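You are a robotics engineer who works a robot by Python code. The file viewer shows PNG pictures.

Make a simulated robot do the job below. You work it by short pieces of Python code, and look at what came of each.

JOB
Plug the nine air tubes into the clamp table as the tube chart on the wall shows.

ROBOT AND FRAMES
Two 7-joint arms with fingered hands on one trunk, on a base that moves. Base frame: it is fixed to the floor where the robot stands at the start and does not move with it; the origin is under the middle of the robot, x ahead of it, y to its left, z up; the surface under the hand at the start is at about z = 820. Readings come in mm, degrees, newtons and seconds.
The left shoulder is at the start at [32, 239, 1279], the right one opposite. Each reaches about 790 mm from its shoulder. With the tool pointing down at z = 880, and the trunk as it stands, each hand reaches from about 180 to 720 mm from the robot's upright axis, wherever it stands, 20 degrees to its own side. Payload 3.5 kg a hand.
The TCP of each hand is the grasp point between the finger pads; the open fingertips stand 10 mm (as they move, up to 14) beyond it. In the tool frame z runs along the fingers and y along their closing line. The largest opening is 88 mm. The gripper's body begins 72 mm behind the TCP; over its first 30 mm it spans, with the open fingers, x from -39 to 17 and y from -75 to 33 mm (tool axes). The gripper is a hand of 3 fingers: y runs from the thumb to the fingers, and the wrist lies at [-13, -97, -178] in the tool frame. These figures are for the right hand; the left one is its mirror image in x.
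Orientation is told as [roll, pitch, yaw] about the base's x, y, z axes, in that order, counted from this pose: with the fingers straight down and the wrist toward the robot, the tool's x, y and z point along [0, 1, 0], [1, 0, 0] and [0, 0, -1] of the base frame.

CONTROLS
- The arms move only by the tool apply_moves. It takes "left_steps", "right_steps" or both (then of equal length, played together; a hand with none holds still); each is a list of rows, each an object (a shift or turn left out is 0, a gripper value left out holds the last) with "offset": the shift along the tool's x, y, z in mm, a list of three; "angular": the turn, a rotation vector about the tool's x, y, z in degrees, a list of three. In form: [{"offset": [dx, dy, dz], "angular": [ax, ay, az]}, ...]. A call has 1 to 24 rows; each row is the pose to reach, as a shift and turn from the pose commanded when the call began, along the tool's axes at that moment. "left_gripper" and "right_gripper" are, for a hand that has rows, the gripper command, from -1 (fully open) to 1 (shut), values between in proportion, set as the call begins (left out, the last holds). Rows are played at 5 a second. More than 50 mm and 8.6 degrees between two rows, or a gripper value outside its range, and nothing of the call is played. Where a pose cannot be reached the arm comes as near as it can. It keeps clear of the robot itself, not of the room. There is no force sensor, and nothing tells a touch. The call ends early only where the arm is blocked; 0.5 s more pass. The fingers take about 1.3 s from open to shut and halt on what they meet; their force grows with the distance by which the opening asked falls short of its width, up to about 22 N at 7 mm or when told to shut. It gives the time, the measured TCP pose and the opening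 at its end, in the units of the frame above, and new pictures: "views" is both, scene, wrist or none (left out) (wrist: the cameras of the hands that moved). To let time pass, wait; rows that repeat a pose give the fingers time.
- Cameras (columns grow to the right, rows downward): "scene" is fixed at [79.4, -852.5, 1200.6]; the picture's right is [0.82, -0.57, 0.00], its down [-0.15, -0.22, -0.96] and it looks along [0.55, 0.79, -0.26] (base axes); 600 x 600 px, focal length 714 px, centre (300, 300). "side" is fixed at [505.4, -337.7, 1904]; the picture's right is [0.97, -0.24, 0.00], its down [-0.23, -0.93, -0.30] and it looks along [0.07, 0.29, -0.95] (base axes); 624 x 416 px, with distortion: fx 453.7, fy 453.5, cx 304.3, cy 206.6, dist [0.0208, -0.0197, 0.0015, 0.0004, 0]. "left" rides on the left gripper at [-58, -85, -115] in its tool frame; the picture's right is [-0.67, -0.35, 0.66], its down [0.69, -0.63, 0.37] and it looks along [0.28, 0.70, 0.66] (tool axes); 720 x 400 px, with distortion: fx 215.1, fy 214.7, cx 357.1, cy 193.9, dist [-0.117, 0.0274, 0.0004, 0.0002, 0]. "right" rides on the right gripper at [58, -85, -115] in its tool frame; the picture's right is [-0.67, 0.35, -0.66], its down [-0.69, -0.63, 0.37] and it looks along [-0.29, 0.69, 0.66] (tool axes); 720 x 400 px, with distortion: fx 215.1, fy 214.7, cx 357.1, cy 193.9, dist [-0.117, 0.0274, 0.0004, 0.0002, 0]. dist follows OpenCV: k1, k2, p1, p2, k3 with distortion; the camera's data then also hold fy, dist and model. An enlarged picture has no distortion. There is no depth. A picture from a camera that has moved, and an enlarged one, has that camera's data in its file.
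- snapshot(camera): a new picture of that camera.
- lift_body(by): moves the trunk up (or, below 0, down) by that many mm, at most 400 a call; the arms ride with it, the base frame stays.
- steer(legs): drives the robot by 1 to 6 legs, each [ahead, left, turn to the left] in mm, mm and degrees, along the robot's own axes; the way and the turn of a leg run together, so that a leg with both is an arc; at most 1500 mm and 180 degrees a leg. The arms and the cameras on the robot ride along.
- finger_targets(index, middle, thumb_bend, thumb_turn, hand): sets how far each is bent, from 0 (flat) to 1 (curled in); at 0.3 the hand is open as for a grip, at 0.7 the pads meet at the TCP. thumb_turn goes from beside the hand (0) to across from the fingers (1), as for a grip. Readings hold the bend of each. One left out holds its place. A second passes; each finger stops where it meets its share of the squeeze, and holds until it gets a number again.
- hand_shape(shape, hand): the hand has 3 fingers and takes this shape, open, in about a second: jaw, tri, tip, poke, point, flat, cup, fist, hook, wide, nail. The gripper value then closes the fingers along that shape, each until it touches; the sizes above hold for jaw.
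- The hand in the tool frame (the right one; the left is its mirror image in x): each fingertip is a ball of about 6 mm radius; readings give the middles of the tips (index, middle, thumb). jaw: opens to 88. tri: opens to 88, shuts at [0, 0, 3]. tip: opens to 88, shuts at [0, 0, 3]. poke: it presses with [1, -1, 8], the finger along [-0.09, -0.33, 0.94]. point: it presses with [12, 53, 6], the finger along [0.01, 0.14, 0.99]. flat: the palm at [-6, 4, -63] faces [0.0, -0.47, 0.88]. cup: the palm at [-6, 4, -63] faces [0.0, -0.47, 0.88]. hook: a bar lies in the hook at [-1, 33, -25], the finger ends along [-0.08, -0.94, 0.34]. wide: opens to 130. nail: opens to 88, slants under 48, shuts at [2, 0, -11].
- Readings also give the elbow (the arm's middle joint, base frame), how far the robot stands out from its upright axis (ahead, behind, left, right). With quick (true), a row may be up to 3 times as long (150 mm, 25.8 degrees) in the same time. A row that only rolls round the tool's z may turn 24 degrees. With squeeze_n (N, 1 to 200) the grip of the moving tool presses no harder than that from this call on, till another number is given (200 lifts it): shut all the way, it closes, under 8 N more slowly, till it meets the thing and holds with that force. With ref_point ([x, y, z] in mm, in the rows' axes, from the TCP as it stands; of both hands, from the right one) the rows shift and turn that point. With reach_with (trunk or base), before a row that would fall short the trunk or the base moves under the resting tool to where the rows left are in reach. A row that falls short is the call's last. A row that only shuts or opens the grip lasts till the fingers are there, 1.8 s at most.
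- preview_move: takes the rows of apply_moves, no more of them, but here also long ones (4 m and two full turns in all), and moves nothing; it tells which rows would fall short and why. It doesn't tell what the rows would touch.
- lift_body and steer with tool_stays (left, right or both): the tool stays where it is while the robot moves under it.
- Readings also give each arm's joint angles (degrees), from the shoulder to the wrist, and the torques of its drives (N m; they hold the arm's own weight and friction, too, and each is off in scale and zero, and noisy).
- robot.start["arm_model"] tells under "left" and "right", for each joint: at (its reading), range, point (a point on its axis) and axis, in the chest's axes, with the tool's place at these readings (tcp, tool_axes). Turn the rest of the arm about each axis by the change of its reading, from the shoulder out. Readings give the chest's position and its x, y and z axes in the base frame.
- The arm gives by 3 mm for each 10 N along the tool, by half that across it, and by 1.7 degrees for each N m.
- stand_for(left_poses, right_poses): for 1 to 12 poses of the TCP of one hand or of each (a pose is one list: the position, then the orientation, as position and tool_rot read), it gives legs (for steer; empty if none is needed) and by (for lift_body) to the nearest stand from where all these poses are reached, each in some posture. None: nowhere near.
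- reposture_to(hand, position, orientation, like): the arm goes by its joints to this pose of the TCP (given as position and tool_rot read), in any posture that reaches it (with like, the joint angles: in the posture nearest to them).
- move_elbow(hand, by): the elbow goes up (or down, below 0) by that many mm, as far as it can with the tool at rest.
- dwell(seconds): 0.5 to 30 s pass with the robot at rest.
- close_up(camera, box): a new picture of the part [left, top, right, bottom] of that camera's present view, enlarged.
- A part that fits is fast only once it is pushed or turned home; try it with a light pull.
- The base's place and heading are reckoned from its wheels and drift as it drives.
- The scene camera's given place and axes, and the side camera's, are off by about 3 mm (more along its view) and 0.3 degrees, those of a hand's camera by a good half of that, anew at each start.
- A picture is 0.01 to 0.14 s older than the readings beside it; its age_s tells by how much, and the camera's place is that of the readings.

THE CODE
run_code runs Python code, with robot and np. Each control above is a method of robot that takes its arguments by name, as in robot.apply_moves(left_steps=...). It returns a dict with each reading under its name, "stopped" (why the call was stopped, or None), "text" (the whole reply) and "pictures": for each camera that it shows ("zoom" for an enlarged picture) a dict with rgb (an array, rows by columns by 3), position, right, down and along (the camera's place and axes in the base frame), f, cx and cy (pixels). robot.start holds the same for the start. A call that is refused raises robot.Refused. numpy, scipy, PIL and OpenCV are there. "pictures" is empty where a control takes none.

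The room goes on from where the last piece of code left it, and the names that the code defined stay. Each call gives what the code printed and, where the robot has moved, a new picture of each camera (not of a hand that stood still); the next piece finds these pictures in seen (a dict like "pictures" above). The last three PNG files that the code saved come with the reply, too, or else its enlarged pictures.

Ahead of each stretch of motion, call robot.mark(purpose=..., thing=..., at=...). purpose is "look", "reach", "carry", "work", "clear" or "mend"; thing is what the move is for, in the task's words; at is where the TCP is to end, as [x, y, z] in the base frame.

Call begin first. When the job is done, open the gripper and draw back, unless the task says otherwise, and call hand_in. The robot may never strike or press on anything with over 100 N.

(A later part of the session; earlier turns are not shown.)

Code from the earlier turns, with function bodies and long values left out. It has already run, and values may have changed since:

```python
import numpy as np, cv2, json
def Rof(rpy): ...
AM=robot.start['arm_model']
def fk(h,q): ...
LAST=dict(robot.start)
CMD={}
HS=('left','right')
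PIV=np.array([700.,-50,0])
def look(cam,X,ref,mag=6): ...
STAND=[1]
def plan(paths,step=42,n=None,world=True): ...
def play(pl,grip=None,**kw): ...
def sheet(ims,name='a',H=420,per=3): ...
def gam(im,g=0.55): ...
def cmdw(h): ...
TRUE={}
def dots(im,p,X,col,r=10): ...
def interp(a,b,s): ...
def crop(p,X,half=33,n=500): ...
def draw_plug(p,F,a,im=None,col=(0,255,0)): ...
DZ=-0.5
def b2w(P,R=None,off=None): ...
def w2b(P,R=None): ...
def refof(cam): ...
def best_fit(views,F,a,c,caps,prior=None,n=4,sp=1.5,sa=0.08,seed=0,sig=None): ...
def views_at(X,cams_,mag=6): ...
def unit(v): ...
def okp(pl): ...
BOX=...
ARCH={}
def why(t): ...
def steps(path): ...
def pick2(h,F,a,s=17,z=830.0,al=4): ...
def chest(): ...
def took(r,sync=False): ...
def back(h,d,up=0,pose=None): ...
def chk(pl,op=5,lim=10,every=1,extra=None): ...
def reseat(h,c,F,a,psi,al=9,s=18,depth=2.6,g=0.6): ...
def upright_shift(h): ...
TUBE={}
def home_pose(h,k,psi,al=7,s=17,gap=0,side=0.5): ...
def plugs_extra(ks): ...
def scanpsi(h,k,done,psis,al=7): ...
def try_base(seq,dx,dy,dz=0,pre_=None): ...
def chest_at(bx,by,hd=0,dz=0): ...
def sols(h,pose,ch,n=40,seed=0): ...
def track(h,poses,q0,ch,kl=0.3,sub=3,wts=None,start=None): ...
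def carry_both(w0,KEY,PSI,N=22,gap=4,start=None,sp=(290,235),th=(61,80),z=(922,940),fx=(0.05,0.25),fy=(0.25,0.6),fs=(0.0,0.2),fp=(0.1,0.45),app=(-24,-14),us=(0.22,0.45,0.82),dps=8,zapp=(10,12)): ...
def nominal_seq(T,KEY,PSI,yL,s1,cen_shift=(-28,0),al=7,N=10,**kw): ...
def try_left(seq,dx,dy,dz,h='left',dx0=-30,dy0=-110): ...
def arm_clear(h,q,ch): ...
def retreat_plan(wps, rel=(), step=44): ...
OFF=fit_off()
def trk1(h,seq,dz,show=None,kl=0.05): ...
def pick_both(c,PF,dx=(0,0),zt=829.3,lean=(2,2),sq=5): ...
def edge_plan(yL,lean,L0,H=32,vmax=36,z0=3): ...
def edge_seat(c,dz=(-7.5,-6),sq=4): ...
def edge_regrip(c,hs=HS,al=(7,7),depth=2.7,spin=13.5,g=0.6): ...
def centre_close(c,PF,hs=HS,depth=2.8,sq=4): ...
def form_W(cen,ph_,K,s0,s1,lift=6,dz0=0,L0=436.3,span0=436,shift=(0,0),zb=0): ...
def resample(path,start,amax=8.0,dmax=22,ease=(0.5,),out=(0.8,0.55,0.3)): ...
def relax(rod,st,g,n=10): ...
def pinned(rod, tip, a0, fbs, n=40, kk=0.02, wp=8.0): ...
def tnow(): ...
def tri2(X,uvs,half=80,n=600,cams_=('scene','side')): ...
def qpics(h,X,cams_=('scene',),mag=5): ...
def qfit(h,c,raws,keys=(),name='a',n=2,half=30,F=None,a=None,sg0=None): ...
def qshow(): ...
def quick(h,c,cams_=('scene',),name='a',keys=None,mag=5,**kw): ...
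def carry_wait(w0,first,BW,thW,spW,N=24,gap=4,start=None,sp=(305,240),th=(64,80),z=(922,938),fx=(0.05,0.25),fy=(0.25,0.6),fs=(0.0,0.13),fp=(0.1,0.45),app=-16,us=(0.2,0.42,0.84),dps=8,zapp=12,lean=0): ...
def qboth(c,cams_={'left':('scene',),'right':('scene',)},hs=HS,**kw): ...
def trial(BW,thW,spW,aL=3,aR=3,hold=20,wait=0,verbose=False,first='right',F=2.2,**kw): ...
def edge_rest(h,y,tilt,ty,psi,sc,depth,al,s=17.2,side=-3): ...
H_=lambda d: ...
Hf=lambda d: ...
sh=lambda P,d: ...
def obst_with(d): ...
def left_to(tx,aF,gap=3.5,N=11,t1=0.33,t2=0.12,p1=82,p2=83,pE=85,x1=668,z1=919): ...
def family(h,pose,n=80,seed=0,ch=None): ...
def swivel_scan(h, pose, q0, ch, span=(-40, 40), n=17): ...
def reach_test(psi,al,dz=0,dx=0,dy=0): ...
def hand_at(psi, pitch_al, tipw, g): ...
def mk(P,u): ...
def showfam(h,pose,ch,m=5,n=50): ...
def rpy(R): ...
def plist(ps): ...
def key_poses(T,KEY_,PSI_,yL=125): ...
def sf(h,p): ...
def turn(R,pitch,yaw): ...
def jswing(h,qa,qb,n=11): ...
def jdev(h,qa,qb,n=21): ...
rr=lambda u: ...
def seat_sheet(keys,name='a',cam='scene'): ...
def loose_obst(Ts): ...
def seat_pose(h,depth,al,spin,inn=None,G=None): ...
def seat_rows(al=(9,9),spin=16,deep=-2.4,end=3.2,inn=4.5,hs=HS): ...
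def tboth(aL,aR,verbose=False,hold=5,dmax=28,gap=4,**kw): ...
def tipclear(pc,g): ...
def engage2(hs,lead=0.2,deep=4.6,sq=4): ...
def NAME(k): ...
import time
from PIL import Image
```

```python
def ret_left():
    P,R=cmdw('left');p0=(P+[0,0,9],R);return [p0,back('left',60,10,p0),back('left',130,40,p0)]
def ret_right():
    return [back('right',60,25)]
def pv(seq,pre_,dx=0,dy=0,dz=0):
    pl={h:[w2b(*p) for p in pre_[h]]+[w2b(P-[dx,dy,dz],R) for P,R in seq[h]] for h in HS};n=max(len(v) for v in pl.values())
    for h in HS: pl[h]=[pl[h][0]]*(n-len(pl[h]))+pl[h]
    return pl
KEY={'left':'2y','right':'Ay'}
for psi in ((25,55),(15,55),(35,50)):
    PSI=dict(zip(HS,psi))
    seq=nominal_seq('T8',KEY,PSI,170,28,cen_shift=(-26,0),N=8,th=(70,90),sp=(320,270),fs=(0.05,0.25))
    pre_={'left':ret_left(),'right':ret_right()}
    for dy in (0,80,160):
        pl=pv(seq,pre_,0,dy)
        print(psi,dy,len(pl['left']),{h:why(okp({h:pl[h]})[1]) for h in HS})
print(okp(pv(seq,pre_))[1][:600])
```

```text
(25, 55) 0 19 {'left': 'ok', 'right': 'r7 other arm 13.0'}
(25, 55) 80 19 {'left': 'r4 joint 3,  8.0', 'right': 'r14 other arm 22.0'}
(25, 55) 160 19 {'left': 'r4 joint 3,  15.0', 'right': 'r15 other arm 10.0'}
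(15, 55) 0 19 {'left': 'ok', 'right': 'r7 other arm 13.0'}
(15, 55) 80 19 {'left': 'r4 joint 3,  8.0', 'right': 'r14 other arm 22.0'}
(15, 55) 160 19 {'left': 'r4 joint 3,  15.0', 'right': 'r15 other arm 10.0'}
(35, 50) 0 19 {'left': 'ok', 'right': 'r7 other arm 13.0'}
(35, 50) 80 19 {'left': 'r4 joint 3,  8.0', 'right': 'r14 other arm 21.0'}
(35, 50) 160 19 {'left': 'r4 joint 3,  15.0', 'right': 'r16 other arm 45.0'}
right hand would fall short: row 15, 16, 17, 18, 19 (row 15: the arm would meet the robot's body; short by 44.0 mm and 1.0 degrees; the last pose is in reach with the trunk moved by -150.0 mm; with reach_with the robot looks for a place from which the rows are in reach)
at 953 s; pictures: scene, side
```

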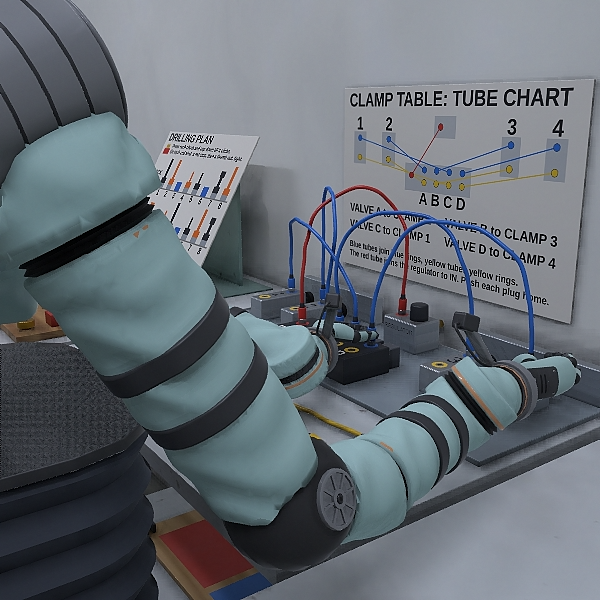

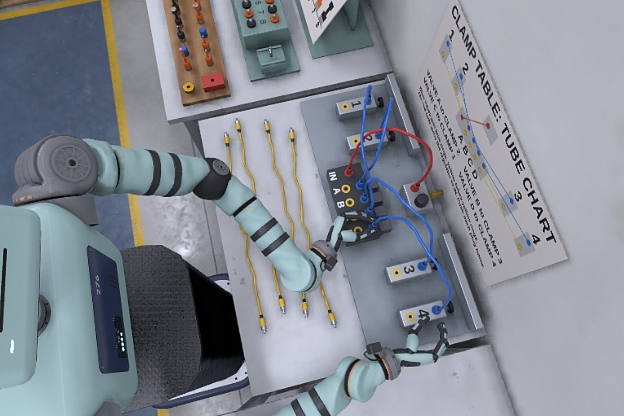

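```python
for T,KEY,psis in (('T8',{'left':'2y','right':'Ay'},((25,55),(15,55),(25,45),(10,60))),('T6',{'left':'1y','right':'Cy'},((32,55),(35,45)))):
  for psi in psis:
    PSI=dict(zip(HS,psi))
    seq=nominal_seq(T,KEY,PSI,170,28,cen_shift=(-26,0),N=8,th=(70,90),sp=(320,270),fs=(0.05,0.25))
    out=[]
    for dx,dy in ((0,0),(0,40),(30,0),(30,60)):
        pl=pv(seq,pre_,dx,dy);t=okp(pl)[1];out.append(t[:5]+' '+why(t))
    print(KEY,psi,out)
KEY={'left':'2y','right':'Ay'};PSI={'left':25,'right':55}
seq=nominal_seq('T8',KEY,PSI,170,28,cen_shift=(-26,0),N=8,th=(70,90),sp=(320,270),fs=(0.05,0.25));pl=pv(seq,pre_)
print(okp(pl)[1][:500])
ch=chest()
for h in HS:
    for (q,e,el),p in zip(track(h,pl[h],LAST[h+'_joint angles'],ch),pl[h]): print(h[0],p[0].round(),q.round(),'%.0f'%e,el.round())
```

```text
{'left': '2y', 'right': 'Ay'} (25, 55) ['right r15 body 57.0', 'left  r6 joint 3,  20.0', 'right r15 body 52.0', 'left  r6 joint 3,  20.0']
{'left': '2y', 'right': 'Ay'} (15, 55) ['right r15 body 57.0', 'left  r6 joint 3,  20.0', 'right r15 body 52.0', 'left  r6 joint 3,  20.0']
{'left': '2y', 'right': 'Ay'} (25, 45) ['right r15 body 24.0', 'left  r6 joint 3,  20.0', 'right r15 body 22.0', 'left  r6 joint 3,  20.0']
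{'left': '2y', 'right': 'Ay'} (10, 60) ['left  r19 the arm i 16.0', 'left  r6 joint 3,  20.0', 'right r15 body 60.0', 'left  r6 joint 3,  20.0']
{'left': '1y', 'right': 'Cy'} (32, 55) ['left  r6 joint 3,  7.0', 'left  r6 joint 3,  17.0', 'right r16 body 23.0', 'left  r6 joint 3,  9.0']
{'left': '1y', 'right': 'Cy'} (35, 45) ['left  r6 joint 3,  7.0', 'left  r6 joint 3,  17.0', 'right r17 body 7.0', 'left  r6 joint 3,  9.0']
right hand would fall short: row 15, 16, 17, 18, 19 (row 15: the arm would meet the robot's body; short by 57.0 mm and 2.0 degrees; the last pose is in reach with the trunk moved by -150.0 mm; with reach_with the robot looks for a place from which the rows are in reach)
l [ 720. -107.  890.] [ 47.  13. -66.  69. 108. 111. -26.] 0 [385.  47. 995.]
l [ 660. -101.  900.] [ 39.  17. -65.  86.  96. 122. -38.] 0 [354.  78. 972.]
l [590. -93. 930.] [ 25.  18. -60. 105.  79. 126. -54.] 0 [289.  93. 937.]
l [598. 185. 852.] [  97.   72. -144.  102.  164.   20.  -53.] 0 [ 374.  256. 1282.]
l [598. 185. 830.] [  93.   69. -144.   99.  157.   22.  -46.] 0 [ 385.  251. 1266.]
l [618. 185. 862.] [ 101.   68. -147.   98.  160.   17.  -42.] 16 [ 390.  239. 1293.]
l [645. 170. 837.] [  92.   62. -142.   98.  158.   43.  -50.] 0 [ 410.  227. 1253.]
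l [634. 168. 853.] [  71.   79. -113.   97.  137.   24.  -26.] 0 [ 334.  292. 1219.]
l [618. 163. 859.] [ 48.  82. -89.  96. 102.  23.  11.] 0 [ 290.  313. 1183.]
l [618. 134. 861.] [ 43.  78. -87. 100. 105.  39.   3.] 0 [ 288.  310. 1159.]
l [620. 133. 881.] [ 42.  80. -84.  99.  97.  37.  19.] 0 [ 282.  313. 1164.]
l [631. 134. 909.] [ 42.  80. -83.  95.  78.  40.  49.] 0 [ 283.  312. 1164.]
l [656. 141. 922.] [ 45.  74. -86.  82.  60.  49.  78.] 0 [ 305.  300. 1148.]
l [681. 141. 923.] [ 50.  69. -90.  71.  50.  53.  91.] 0 [ 329.  284. 1138.]
l [701. 127. 917.] [ 52.  64. -91.  64.  45.  54.  96.] 0 [ 349.  267. 1127.]
l [721. 118. 910.] [ 54.  59. -92.  56.  43.  55.  98.] 0 [ 365.  249. 1114.]
l [736. 118. 903.] [ 52.  57. -88.  55.  47.  51.  97.] 0 [ 367.  242. 1103.]
l [745. 117. 899.] [ 51.  56. -85.  55.  52.  48.  95.] 0 [ 365.  239. 1096.]
l [745. 117. 875.] [ 50.  51. -86.  47.  49.  52.  97.] 0 [ 371.  222. 1077.]
r [ 741. -394.  926.] [ 20.  24. -18.  87. -11. -19. 130.] 0 [ 278. -550.  947.]
r [ 741. -394.  926.] [ 20.  23. -17.  87.  -9. -19. 126.] 0 [ 276. -546.  944.]
r [ 741. -394.  926.] [ 19.  22. -16.  87.  -7. -18. 122.] 0 [ 275. -542.  942.]
r [ 579. -282.  852.] [  39.   31.  -53.  109.   44. -102.   93.] 0 [ 359. -554.  998.]
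r [ 579. -282.  830.] [ 38.  30. -55. 107.  41. -97.  92.] 0 [ 354. -553.  994.]
r [ 599. -282.  862.] [  41.   30.  -52.  106.   46. -101.   91.] 0 [ 371. -550. 1006.]
r [ 644. -299.  837.] [ 41.  29. -57.  98.  27. -91.  94.] 0 [ 370. -544. 1002.]
r [ 632. -298.  853.] [ 34.  36. -51. 106.  22. -71.  99.] 0 [ 335. -587.  998.]
r [ 617. -292.  859.] [ 24.  37. -47. 109.   9. -56. 106.] 0 [ 290. -598.  978.]
r [ 617. -263.  861.] [ 16.  25. -42. 106. -12. -51. 113.] 0 [ 253. -551.  938.]
r [ 616. -244.  881.] [ 15.  22. -40. 107. -12. -48. 115.] 0 [ 246. -535.  930.]
r [ 614. -202.  909.] [ 11.  11. -36. 105. -18. -41. 119.] 0 [ 225. -482.  913.]
r [ 613. -153.  922.] [  4.  -8. -30.  97. -41. -26. 128.] 0 [ 184. -386.  911.]
r [ 617. -102.  924.] [  0. -23. -25.  85. -82. -19. 150.] 28 [ 168. -316.  934.]
r [644. -39. 919.] [ 20. -23. -32.  64. -81. -42. 172.] 19 [ 249. -306.  951.]
r [671.  -5. 912.] [ 36. -23. -30.  45. -79. -52. 172.] 57 [ 306. -296.  982.]
r [681.  -4. 904.] [ 43. -23. -29.  35. -77. -59. 172.] 82 [ 328. -290. 1000.]
r [685.  -4. 899.] [ 47. -23. -26.  28. -75. -65. 172.] 111 [ 342. -287. 1013.]
r [685.  -4. 875.] [ 44. -23. -26.  32. -75. -65. 172.] 105 [ 334. -290. 1004.]
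at 953 s; pictures: scene, side
```

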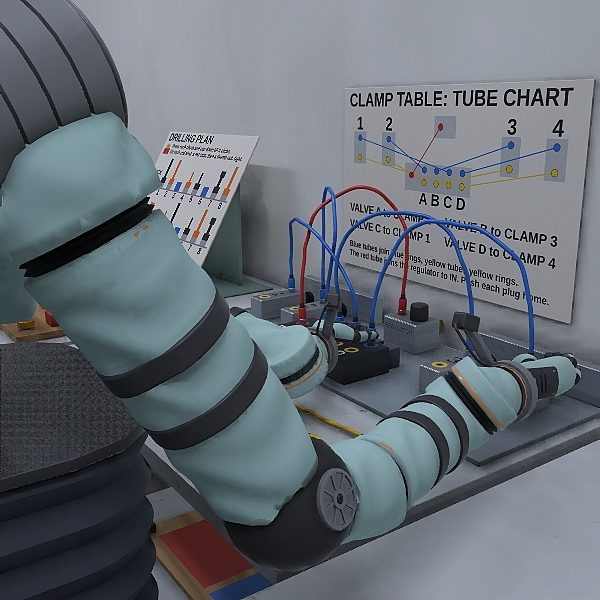

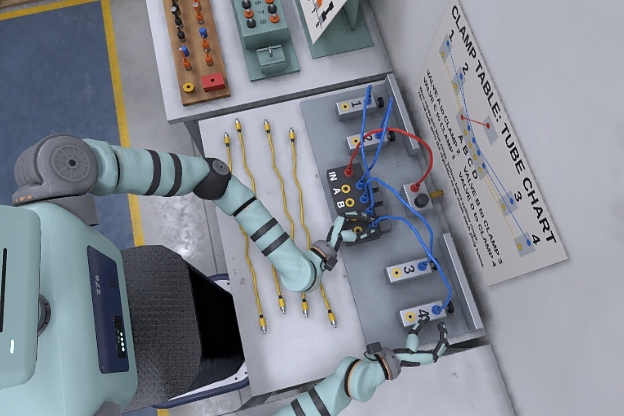

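```python
for KEY,psi in (({'left':'By','right':'3y'},(86,48)),({'left':'Dy','right':'4y'},(84,50))):
  PSI=dict(zip(HS,psi))
  for T in ('T8','T6','T4','T2'):
    seq=nominal_seq(T,KEY,PSI,170,28,cen_shift=(-26,-25),N=8,th=(70,90),sp=(320,270),fs=(0.05,0.25));out=[]
    for dx,dy in ((0,0),(-30,0),(0,-30),(-30,-30)):
        pl=pv(seq,pre_,dx,dy);t=okp(pl)[1];out.append(t[:5]+' '+why(t))
    print(KEY['left'],T,out)
print(LAST['text'][-1500:])
```

```text
By T8 ['right r19 joint 7 a 7.0', 'right r19 joint 7 a 19.0', 'right r19 joint 7 a 19.0', 'right r18 joint 7 a 4.0']
By T6 ['left  r6 joint 3,  7.0', 'left  r6 joint 3,  9.0', 'right r19 joint 7 a 19.0', 'right r19 joint 7 a 26.0']
By T4 ['right r19 joint 7 a 9.0', 'right r18 body 6.0', 'right r19 joint 7 a 20.0', 'right r18 joint 7 a 3.0']
By T2 ['right r19 body 7.0', 'right r19 joint 7 a 19.0', 'right r19 joint 7 a 20.0', 'right r18 joint 7 a 5.0']
Dy T8 ['every ok', 'every ok', 'every ok', 'every ok']
Dy T6 ['left  r6 joint 3,  7.0', 'left  r6 joint 3,  9.0', 'every ok', 'every ok']
Dy T4 ['every ok', 'every ok', 'every ok', 'right r19 body 3.0']
Dy T2 ['every ok', 'every ok', 'every ok', 'right r19 body 11.0']
time_s: 952.7
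left_position: [717.7, -105.6, 886.1]
left_tool_rot: [-81.2, 2.5, 83.9]
left_opening: 4.6
left_shape: jaw
left_bend: [0.69, 0.68, 0.65, 1.0]
left_fingertips: [[-1.7, 6.8, 3.4], [7.6, 7.8, 4.7], [-0.2, -10.6, 2.6]]
left_joint angles: [47.3, 14.0, -68.1, 69.6, 108.6, 111.8, -25.0]
left_joint torques: [5.09, -2.12, 1.0, 0.91, 2.32, -0.32, -0.46]
left_elbow: [387.6, 49.0, 998.4]
right_position: [781.0, -350.4, 901.4]
right_tool_rot: [79.0, -2.6, -42.3]
right_opening: 19.5
right_shape: jaw
right_bend: [0.62, 0.61, 0.61, 1.0]
right_fingertips: [[5.2, 15.1, 3.0], [-8.8, 15.7, 2.9], [0.3, -17.5, 2.6]]
right_joint angles: [27.2, 14.2, -16.1, 72.6, -26.6, -13.0, 134.8]
right_joint torques: [9.58, 1.94, 0.87, 4.22, -0.07, 0.3, 0.06]
right_elbow: [314.4, -500.4, 948.8]
left joints allow a turn about the tool's z of: [240.0, -100.0]
trunk travel left (down, up): [-285.0, 170.0]
robot x, y, heading: [129.5, -209.1, 0.0]
stands out: [676.0, 258.0, 323.0, 360.0]
chest position: [124.1, -204.6, 1209.3]
chest axes: [[0.997, 0.0019, -0.0778], [-0.0019, 1.0, -0.0001], [0.0778, 0.0002, 0.997]]
at 953 s; pictures: scene, side
```

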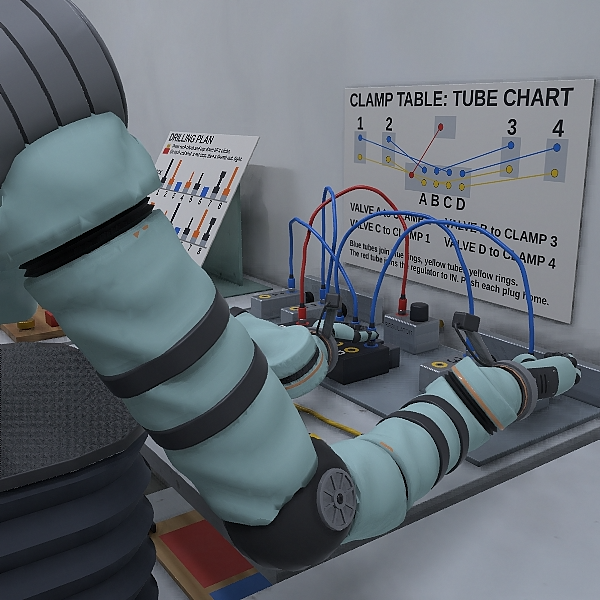

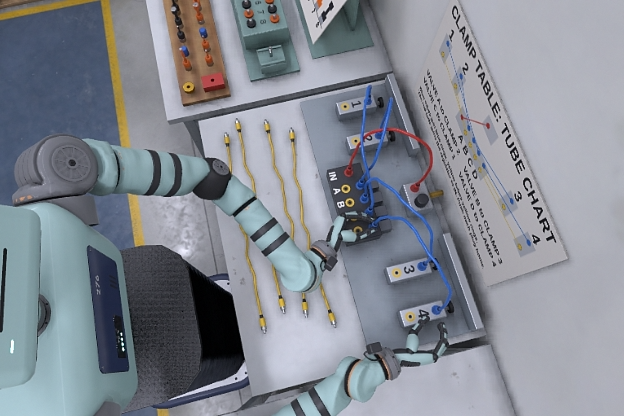

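```python
def pv_right(ps,dx,dy,dz=0):
    r=[w2b(*p) for p in pre_['right']]+[w2b(P-[dx,dy,dz],R) for P,R in ps]
    park=(np.array([500,250,950.]),Rof([-90,0,30]))
    l=[w2b(*p) for p in pre_['left']]+[w2b(*park)];l=l+[l[-1]]*(len(r)-len(l)+3);r=[r[0]]*3+r
    t=okp({'left':l,'right':r})[1];return ('' if 'every' in t else t[0])+why(t)
def mirror(p,by):
    P,R=p;M=np.diag([1,-1,1.]);return np.array([P[0],2*by-P[1],P[2]]),M@R@np.diag([-1,1,1.])
t0=time.time()
for T,KEY,pL in (('T8',{'left':'2y','right':'Ay'},15),('T6',{'left':'1y','right':'Cy'},32)):
  for pR in (35,45,55):
    PSI={'left':pL,'right':pR};seq=nominal_seq(T,KEY,PSI,170,28,cen_shift=(-26,0),N=8,th=(70,90),sp=(320,270),fs=(0.05,0.25))
    print(KEY['right'],pR,{(dx,dy):pv_right(seq['right'],dx,dy) for dx,dy in ((0,120),(0,170),(0,220),(-30,220),(30,170),(0,270))})
print(time.time()-t0)
```

```text
Ay 35 {(0, 120): 'rr20 joint 7 a 8.0', (0, 170): 'ok', (0, 220): 'ok', (-30, 220): 'ok', (30, 170): 'ok', (0, 270): 'ok'}
Ay 45 {(0, 120): 'rr19 body 3.0', (0, 170): 'rr20 joint 7 a 9.0', (0, 220): 'ok', (-30, 220): 'ok', (30, 170): 'ok', (0, 270): 'ok'}
Ay 55 {(0, 120): 'rr18 body 12.0', (0, 170): 'rr19 body 5.0', (0, 220): 'rr20 body 16.0', (-30, 220): 'rr20 body 24.0', (30, 170): 'rr19 body 4.0', (0, 270): 'ok'}
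Cy 35 {(0, 120): 'ok', (0, 170): 'ok', (0, 220): 'ok', (-30, 220): 'ok', (30, 170): 'ok', (0, 270): 'ok'}
Cy 45 {(0, 120): 'ok', (0, 170): 'ok', (0, 220): 'ok', (-30, 220): 'ok', (30, 170): 'ok', (0, 270): 'ok'}
Cy 55 {(0, 120): 'rr20 body 25.0', (0, 170): 'rr20 body 4.0', (0, 220): 'ok', (-30, 220): 'rr18 body 6.0', (30, 170): 'ok', (0, 270): 'ok'}
54.033442735672
at 953 s; pictures: scene, side
```

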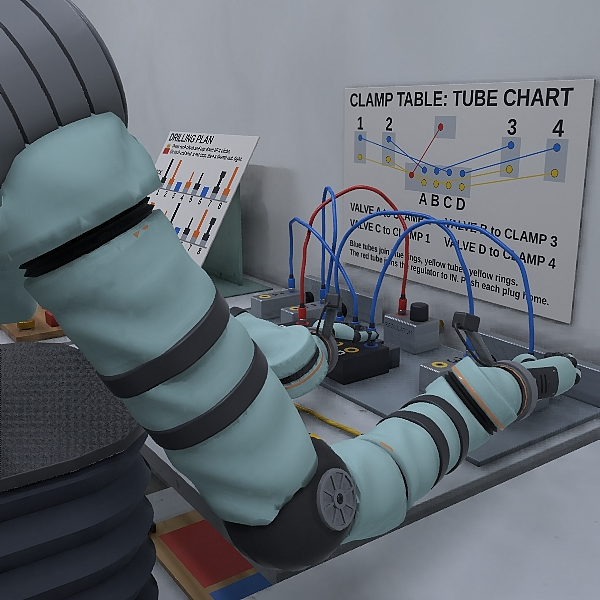

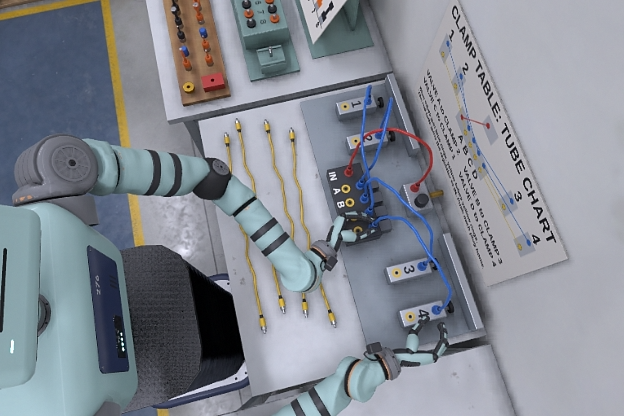

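```python
print(OFF,PIV,DZ,LAST['robot x, y, heading'])
def arm_box(h,q,ch,shift=(0,0,0)):
    p,r,pts,axs=fk(h,np.array(q,float));Pts=(ch[1]@pts.T).T+ch[0];sh_,e,w=Pts[1],Pts[3],Pts[5];u=np.linspace(0,1,20)[:,None]
    C=np.vstack([e+(w-e)*u,e+(sh_-e)*u]);rad=np.r_[55-15*np.minimum(1,u[:,0]*2.5),np.full(20,56)];C=np.array([b2w(c_) for c_ in C])+shift;out=[]
    for k in ('table','plate','valve','benchwood','benchblock','benchpin','boring','benchbase','clamp1','clamp2','clamp3','clamp4'):
        lo,hi=BOX[k];d=np.linalg.norm(np.maximum(np.maximum(np.array(lo)-C,C-np.array(hi)),0),axis=1)-rad;out.append((round(float(d.min())),k))
    return min(out)
qn=np.array([39,31,-53,109,44,-102,93.])
ch=chest()
for dx,dy in ((30,170),(0,220),(15,200)):
  for T,KEY,psi in (('T8',{'left':'2y','right':'Ay'},(12,43)),('T6',{'left':'1y','right':'Cy'},(33,45))):
    PSI=dict(zip(HS,psi));seq=nominal_seq(T,KEY,PSI,190,28,cen_shift=(-26,15),N=8,th=(70,90),sp=(320,270),fs=(0.05,0.25))
    for h in HS:
        tr=track(h,[w2b(P-[dx,dy,0],R) for P,R in seq[h]],qn,ch);cl=[arm_box(h,q,ch,(dx,dy,0)) for q,e,el in tr]
        print((dx,dy),KEY[h],'err %.0f'%max(e for q,e,el in tr),min(cl),'pick',tr[1][0].round(),'end',tr[-1][0].round(),tr[-1][2].round(),cl[-1])
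```

```text
[ 1.75 -0.09 -0.07] [700. -50.   0.] -0.5 [129.5, -209.1, 0.0]
(30, 170) 2y err 0 (16, 'benchwood') pick [ 28.  55. -48. 115.  43. -75.  76.] end [ 39.  41. -58.  64.  21.  29. 106.] [ 352.  194. 1025.] (21, 'plate')
(30, 170) Ay err 40 (7, 'table') pick [ 23.  59. -46. 119.  42. -75.  79.] end [  5. -23.  -4.  80. -40.   2.  96.] [ 189. -325.  931.] (7, 'table')
(30, 170) 1y err 0 (-16, 'benchwood') pick [ 17.  62. -45. 126.  38. -78.  87.] end [ 20.  38. -28.  74.  23.  12.  98.] [272. 202. 978.] (-16, 'benchwood')
(30, 170) Cy err 0 (22, 'table') pick [ 18.  50. -47. 129.  37. -99. 101.] end [  3. -17.  -7.  88. -27.  -4.  96.] [ 181. -353.  920.] (22, 'table')
(0, 220) 2y err 0 (10, 'benchwood') pick [ 35.  45. -51. 108.  44. -81.  78.] end [ 45.  33. -59.  54.  21.  28. 106.] [ 381.  147. 1022.] (21, 'plate')
(0, 220) Ay err 0 (22, 'table') pick [ 24.  64. -44. 111.  46. -64.  70.] end [ 10. -18.  -4.  80. -16.  -2.  84.] [ 215. -345.  926.] (22, 'table')
(0, 220) 1y err 0 (-21, 'benchwood') pick [ 25.  52. -48. 121.  40. -87.  89.] end [ 25.  29. -26.  69.  18.   9.  98.] [300. 160. 966.] (-21, 'benchwood')
(0, 220) Cy err 0 (22, 'table') pick [ 18.  58. -43. 124.  40. -86.  93.] end [ 8. -9. -5. 86. -5. -5. 85.] [ 208. -396.  912.] (22, 'table')
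(15, 200) 2y err 0 (12, 'benchwood') pick [ 32.  49. -50. 112.  43. -79.  78.] end [ 42.  37. -58.  60.  21.  28. 105.] [ 367.  170. 1021.] (21, 'plate')
(15, 200) Ay err 0 (22, 'table') pick [ 23.  63. -45. 115.  44. -68.  74.] end [  7. -22.  -4.  81. -26.  -1.  89.] [ 202. -327.  931.] (22, 'table')
(15, 200) 1y err 0 (-20, 'benchwood') pick [ 21.  56. -47. 123.  39. -84.  88.] end [ 22.  33. -26.  72.  19.  10.  98.] [285. 178. 968.] (-20, 'benchwood')
(15, 200) Cy err 0 (22, 'table') pick [ 18.  55. -45. 126.  38. -92.  97.] end [  5. -12.  -6.  87. -14.  -5.  90.] [ 194. -379.  914.] (22, 'table')
at 953 s; pictures: none, as the robot has not moved
```

```python
p=look('side',np.array([400,400,850.]),refof('side'),4)[1];im=gam(p['rgb'],0.9).copy()
for x in (330,400,462):
    for y in (332,400,450): dots(im,p,np.array([[x,y,850.]]),(0,255,0),30)
Image.fromarray(im).save('a.png');print(im.shape);PB_=p
p=look('scene',np.array([400,400,850.]),refof('scene'),4)[1];im=gam(p['rgb'],0.8).copy()
for x in (330,400,462):
    for z in (820,850,895): dots(im,p,np.array([[x,370,z*1.]]),(0,255,0),30)
Image.fromarray(im).save('b.png')
```

```text
(414, 624, 3)
at 953 s; pictures: a.png, b.png
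```

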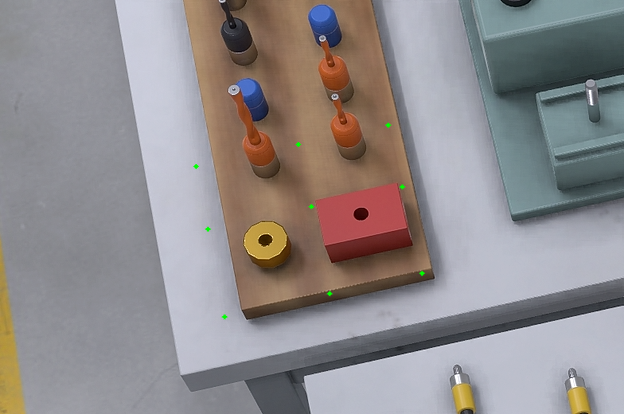

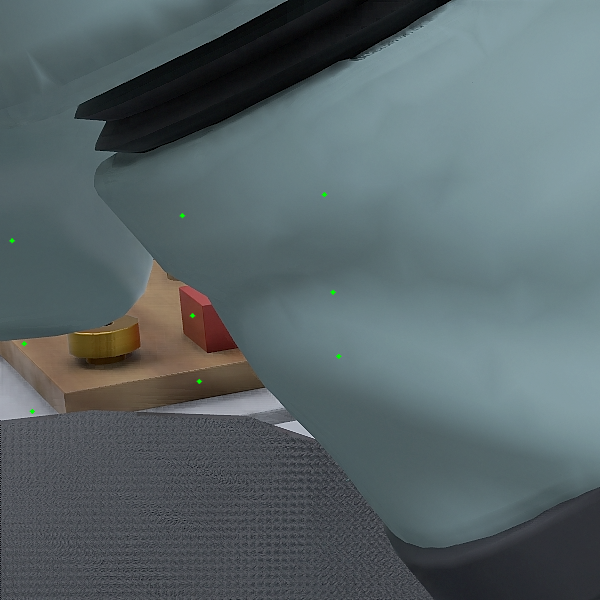

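```python
BOX['benchwood']=([330,325,820],[470,700,838]);BOX['benchred']=([345,355,820],[467,405,872]);BOX['benchdrill']=([350,428,820],[452,700,965])
DX,DY=25,180
ch=chest();hv={}
for h in HS:
    F,a=TUBE['T8'][h];P,R=pick2(h,F,a,s=17.3,z=829.3,al=2);hv[h]=(P+[-DX,-DY,70],R)
lp=ret_left();tr=track('left',[w2b(*p) for p in lp],LAST['left_joint angles'],ch);qa=tr[-1][0];print(qa.round(),lp[-1][0].round())
showfam('left',w2b(*hv['left']),ch,m=6,n=70)
fam=[x for x in family('left',w2b(*hv['left']),n=90,ch=ch) if x[0][5]<0 and x[0][1]>-22 and -75<x[0][2]<-30]
for q,e in sorted(fam,key=lambda x:x[0][2])[::max(1,len(fam)//4)]: print(q.round(),e.round(),jdev('left',qa,q))
qb=min(fam,key=lambda x:abs(x[0][2]+48))[0];jswing('left',qa,qb)
```

```text
[ 25.  18. -60. 105.  79. 126. -54.] [592. -93. 929.]
    -1 [([86, 67, -110, 123, 45, -60, 113], 1248), ([73, 69, -94, 123, 49, -66, 104], 1211), ([58, 68, -75, 123, 52, -73, 96], 1165), ([32, 55, -41, 122, 56, -89, 79], 1059), ([15, 20, -10, 121, 49, -110, 50], 934), ([14, -5, 5, 121, 37, -114, 26], 916), ([15, -12, 10, 121, 32, -114, 18], 921)]
    1 [([114, 49, -147, 122, -178, 47, -56], 1338), ([101, 61, -128, 123, -170, 53, -82], 1293), ([72, 69, -92, 123, -167, 67, -113], 1206), ([38, 61, -50, 123, -173, 84, -145], 1090), ([37, 60, -48, 123, -174, 85, -147], 1084), ([29, 53, -38, 122, -178, 91, -158], 1044), ([14, 1, 1, 121, 145, 114, 137], 914)]
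[ 55.  68. -71. 123.  53. -75.  94.] [ 352.  273. 1154.] (np.float64(218.0), array([ 493., -257.,  887.]), array([ 610.,    6., 1085.]), 53.0)
[ 48.  65. -62. 123.  54. -78.  90.] [ 342.  273. 1130.] (np.float64(210.0), array([ 504., -249.,  889.]), array([ 611.,    6., 1085.]), 55.5)
[ 42.  63. -55. 123.  55. -82.  86.] [ 331.  271. 1107.] (np.float64(204.0), array([ 514., -244.,  891.]), array([ 612.,    6., 1085.]), 57.9)
[ 32.  55. -41. 122.  56. -89.  79.] [ 310.  258. 1059.] (np.float64(198.0), array([ 530., -237.,  893.]), array([ 614.,    5., 1086.]), 61.1)
[ 31.  54. -40. 122.  56. -90.  78.] [ 307.  255. 1052.] (np.float64(198.0), array([ 532., -236.,  894.]), array([ 614.,    5., 1087.]), 61.5)
[ 30.  53. -38. 122.  56. -91.  77.] [ 305.  253. 1048.] (np.float64(198.0), array([ 533., -236.,  894.]), array([ 614.,    5., 1087.]), 61.7)
[ 26.  49. -33. 122.  56. -94.  73.] [ 295.  241. 1026.] (np.float64(198.0), array([ 540., -235.,  895.]), array([ 615.,    5., 1089.]), 63.2)
  0.0 [592. -93. 929.] [ 0.98 -0.11 -0.16] elbow [289.  93. 937.] []
  0.1 [ 612. -108. 1000.] [ 0.95 -0.29  0.12] elbow [295. 112. 944.] []
  0.2 [ 611. -139. 1055.] [ 0.8  -0.53  0.28] elbow [299. 131. 953.] []
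  0.3 [ 594. -178. 1083.] [ 0.58 -0.76  0.29] elbow [303. 149. 962.] []
  0.4 [ 570. -213. 1083.] [ 0.35 -0.92  0.15] elbow [306. 167. 973.] []
  0.5 [ 547. -234. 1056.] [ 0.15 -0.98 -0.09] elbow [309. 184. 985.] []
  0.6 [ 533. -234. 1012.] [ 0.01 -0.93 -0.37] elbow [311. 200. 998.] []
  0.7 [ 530. -207.  962.] [-0.06 -0.77 -0.64] elbow [ 312.  216. 1012.] []
  0.8 [ 539. -155.  919.] [-0.08 -0.53 -0.84] elbow [ 312.  231. 1027.] []
  0.9 [556. -81. 895.] [-0.05 -0.26 -0.97] elbow [ 311.  245. 1043.] []
  1.0 [575.   5. 899.] [ 0.01  0.03 -1.  ] elbow [ 310.  258. 1059.] []
at 953 s; pictures: none, as the robot has not moved
```

```python
robot.mark(purpose='clear',thing='blue tube D to clamp 4',at=[590,-55,965])
P,R=cmdw('left');C0_=dict(CMD);up=(P+[0,0,7.5],R);CMD['left']=w2b(*up)
P1_=(P+[0,0,8],R)
wl=[back('left',62,12,P1_),(np.array([612,-88,935.]),Rof([-95,0,70])),(np.array([585,-60,965.]),Rof([-75,0,40]))]
wr=[back('right',60,30),(np.array([640,-440,945.]),interp(cmdw('right'),hv['right'],0.55)[1]),hv['right']]
first={'left':[w2b(*P1_),w2b(*back('left',1,0.5,P1_)),w2b(*back('left',9,2,P1_))],'right':[w2b(*back('right',d,d*0.5)) for d in (1,4,10)]}
for h in HS: CMD[h]=first[h][-1]
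pl=plan({'left':wl,'right':wr},step=44);pl={h:first[h]+pl[h] for h in HS};CMD.update(C0_)
print(len(pl['left']),okp(pl)[1][:200]);chk(pl,op=3,lim=12);print(steps({h:[CMD[h]]+pl[h] for h in HS}))
tr=track('left',pl['left'],LAST['left_joint angles'],ch);qa=tr[-1][0];print(qa.round(),jdev('left',qa,qb))
```

```text
18 every row is in reach
  left [(0, (0.6, 'thumb', 'plug Db')), (1, (0.7, 'thumb', 'plug Db')), (2, (4.2, 'thumb', 'plug Db')), (3, (9.1, 'middle', 'valve'))]
  right []
{'left': (np.float64(26.7), np.float64(4.8)), 'right': (np.float64(37.7), np.float64(7.4))}
[ 34.  61. -68. 128. 125.  72. -23.] (np.float64(168.0), array([ 474., -185.,  894.]), array([ 585.,    5., 1038.]), 59.8)
at 953 s; pictures: scene, side
```

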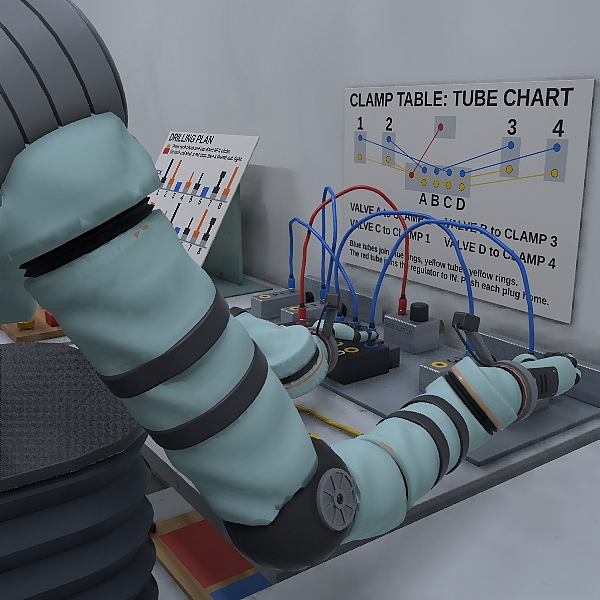

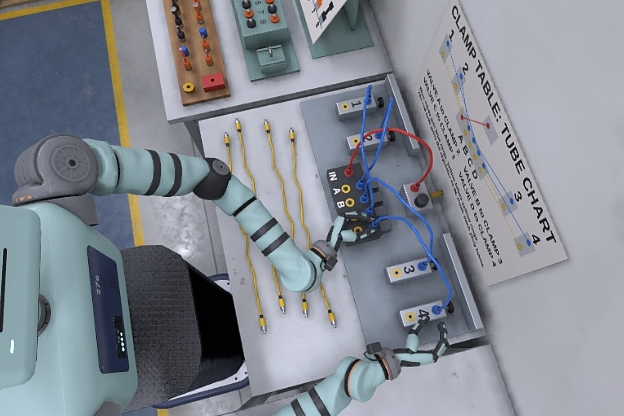

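```python
play({'left':[w2b(*up)]})
print(LAST['left_position'],LAST['left_fingertips'])
play(pl,grip={'left':0.59})
for h in HS: print(h,LAST[h+'_position'],LAST[h+'_opening'],np.round(LAST[h+'_joint angles']))
seat_sheet(['Ab','Bb','Cb','Db','IN','3b','4b','R'])
```

```text
[717.3, -107.8, 888.3] [[-5.7, 6.3, 2.9], [7.6, 7.8, 4.7], [2.4, -11.9, 3.1]]
left [582.3, -59.9, 965.7] 16.9 [ 53.  64. -92. 130. 120.  84. -13.]
right [553.7, -463.4, 899.5] 19.5 [ 50.  78. -70. 128.  50. -70.  95.]
at 957 s; pictures: scene, right, left, side, a.png
```

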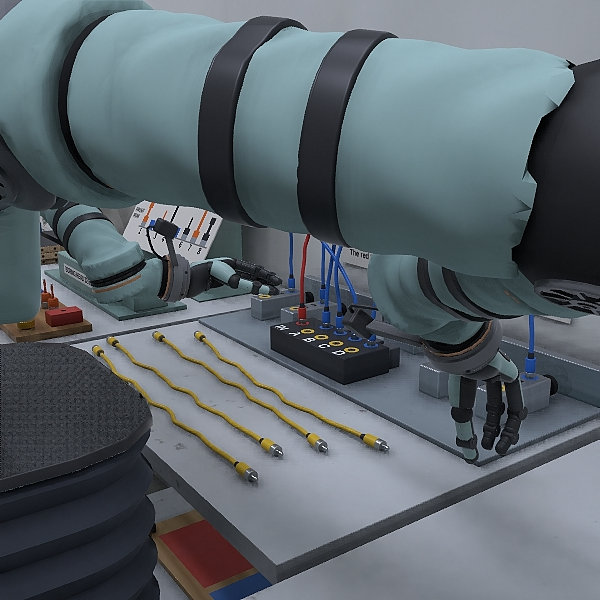

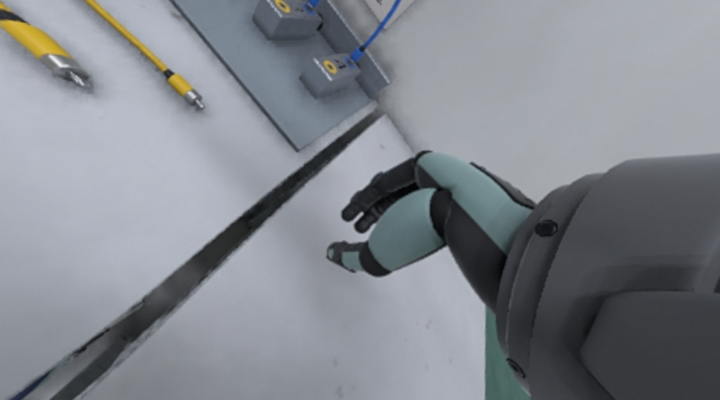

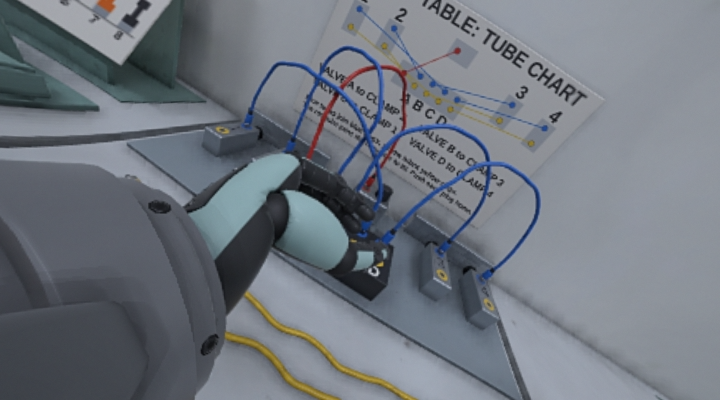

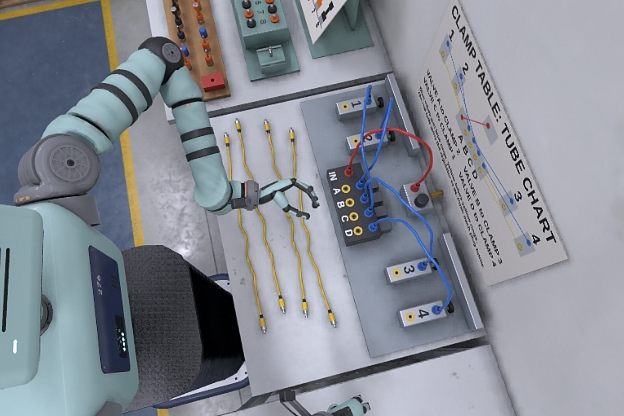

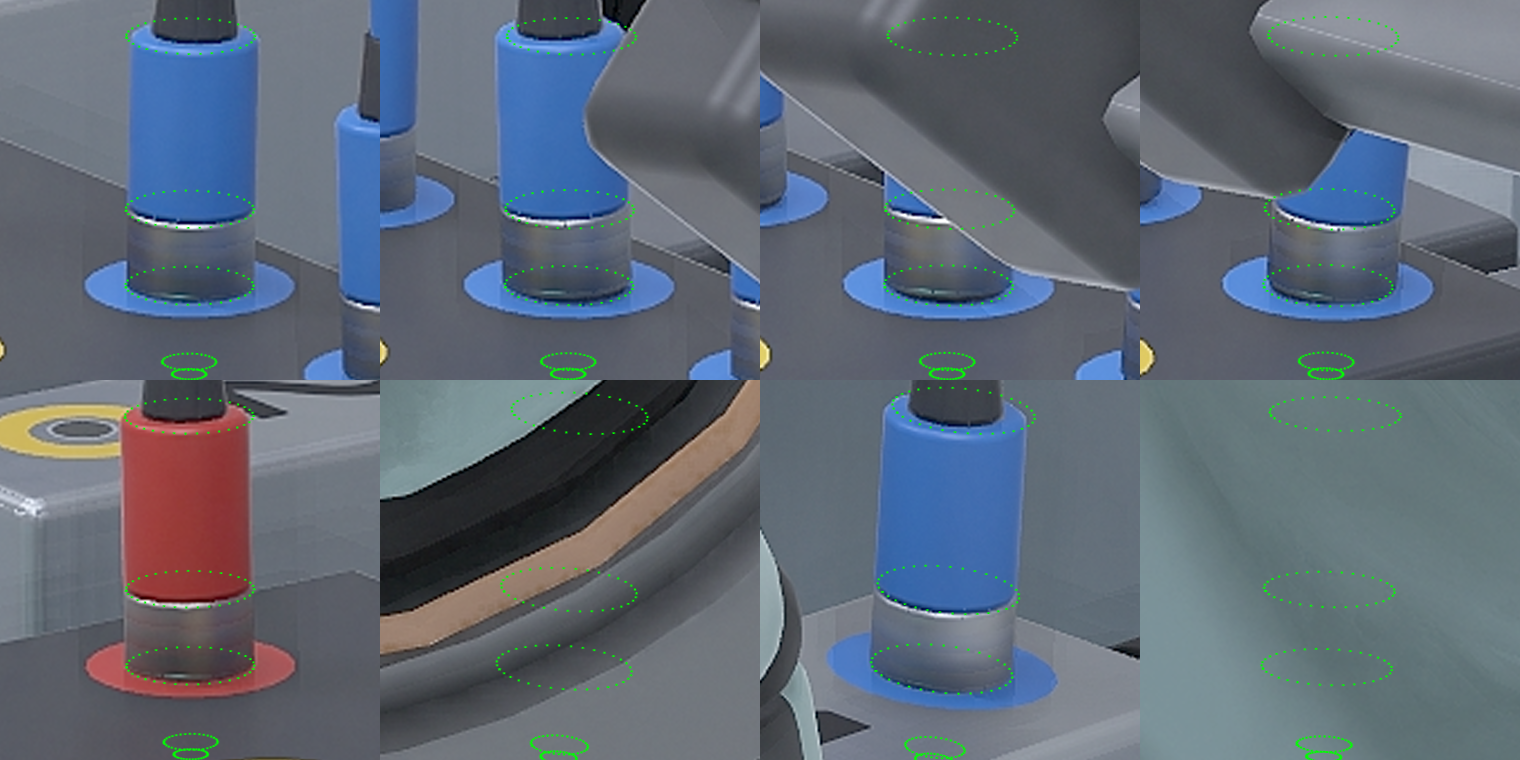

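```python
c='y'
ims=[]
for T in ('T8','T6','T4','T2'):
    for h in HS:
        F,a=TUBE[T][h];Vs=views_at(F+17*a,['scene','side'],6)
        sc_,F2,a2,nn,inf=best_fit(Vs,F,a,c,[],n=3,sig=[0.2,0.2]);print(T,h,'%.0f/%d'%(sc_,nn),F.round(1),'->',F2.round(1),a2.round(2))
        ims.append(draw_plug(crop(Vs[1],F2+15*a2,35,300),F2,a2))
        if abs(F2[2]-825.9)<1.5 and sc_>0.4*nn: F2[2]=825.9;a2=unit(a2*[1,1,0]);TUBE[T][h]=(F2,a2)
sheet(ims,'a',H=300,per=4)
qa=np.array(LAST['left_joint angles']);ch=chest()
F,a=TUBE['T8']['left'];P,R=pick2('left',F,a,s=17.3,z=829.3,al=2);hv['left']=(P+[-DX,-DY,70],R)
fam=[x for x in family('left',w2b(*hv['left']),n=90,ch=ch) if x[0][5]<0 and x[0][1]>-22 and -95<x[0][2]<-30]
for q,e in sorted(fam,key=lambda x:x[0][2])[::max(1,len(fam)//4)]: print(q.round(),e.round(),jdev('left',qa,q))
print(LAST['stands out'],LAST['right_elbow'])
```

```text
T8 left 62/89 [602.1 202.7 825.9] -> [602.3 202.8 825.7] [-0.15 -0.99  0.01]
T8 right 50/76 [ 581.5 -299.2  825.9] -> [ 581.5 -299.2  825.8] [-0.09  1.   -0.01]
T6 left 56/80 [542.9 242.8 825.9] -> [542.8 242.8 825.7] [-0.02 -1.    0.01]
T6 right 56/81 [ 524.1 -260.5  825.9] -> [ 524.2 -260.5  825.9] [ 0.11  0.99 -0.01]
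T4 left 57/86 [469.4 263.4 825.9] -> [469.3 264.  825.7] [-0.01 -1.    0.01]
T4 right 48/76 [ 475.8 -240.2  825.9] -> [ 475.8 -239.9  825.9] [-0.01  1.   -0.  ]
T2 left 19/41 [425.  231.9 825.9] -> [432.5 233.5 825.3] [ 0.02 -1.   -0.07]
T2 right 49/74 [ 423.  -271.8  825.9] -> [ 423.  -271.7  825.7] [ 0.  1. -0.]
[ 74.  70. -95. 124.  48. -65. 104.] [ 380.  259. 1214.] (np.float64(172.0), array([ 445., -179.,  883.]), array([ 582.,    6., 1021.]), 46.9)
[ 68.  70. -87. 124.  50. -68. 101.] [ 371.  265. 1196.] (np.float64(171.0), array([ 449., -179.,  884.]), array([ 582.,    6., 1022.]), 49.0)
[ 55.  68. -71. 123.  52. -74.  94.] [ 352.  273. 1156.] (np.float64(170.0), array([ 455., -182.,  887.]), array([ 582.,    6., 1025.]), 52.7)
[ 32.  56. -42. 123.  56. -88.  78.] [ 310.  259. 1062.] (np.float64(187.0), array([ 459., -201.,  895.]), array([ 582.,    6., 1036.]), 61.6)
[ 26.  49. -33. 122.  56. -94.  73.] [ 295.  241. 1028.] (np.float64(199.0), array([ 459., -213.,  898.]), array([ 582.,    6., 1042.]), 65.0)
[479.0, 258.0, 540.0, 573.0] [313.5, -711.9, 1174.6]
at 957 s; pictures: a.png
```

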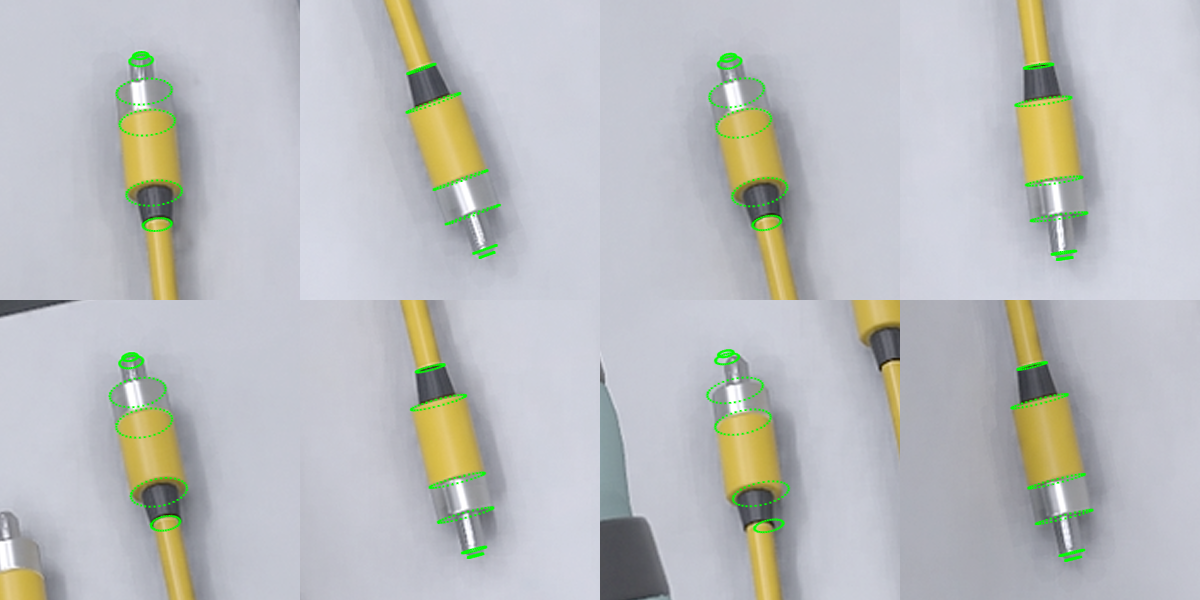

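```python
TUBE['T2']['left']=(np.array([433.,233.,825.9]),unit(np.array([-0.12,-1,0])))
qb=min(fam,key=lambda x:abs(x[0][2]+55))[0];Pb,Rb=w2b(*hv['left'])
robot.mark(purpose='reach',thing='yellow tube for valve A to clamp 2',at=[float(v) for v in Pb+[DX,DY,0]])
r=took(robot.reposture_to(hand='left',position=[float(v) for v in Pb],orientation=rpy(Rb),like=[float(v) for v in qb]));print(r['stopped'],LAST['left_position'],LAST['left_tool_rot'],np.round(LAST['left_joint angles']))
assert not r['stopped']
r=took(robot.steer(legs=[[DX,DY,0]]),sync=True);print(r['stopped'],r['text'][:200]);STAND[0]=5
print(LAST['robot x, y, heading'],LAST['left_position'],LAST['right_position'],LAST['chest position'])
```

```text
None [572.4, 5.6, 899.9] [2.0, 0.0, -8.7] [ 41.  64. -54. 124.  55. -82.  86.]
None time_s: 962.5
left_position: [597.8, 185.1, 900.8]
left_tool_rot: [1.9, 0.0, -8.8]
left_opening: 16.9
left_shape: jaw
left_bend: [0.61, 0.62, 0.62, 1.0]
left_fingertips: [[-7.0, 14.9, 3.9], [9.1, 15.1
[149.8, -24.2, -0.2] [597.8, 185.1, 900.8] [577.7, -284.2, 900.3] [149.4, -25.2, 1207.8]
at 962 s; pictures: scene, right, left, side
```

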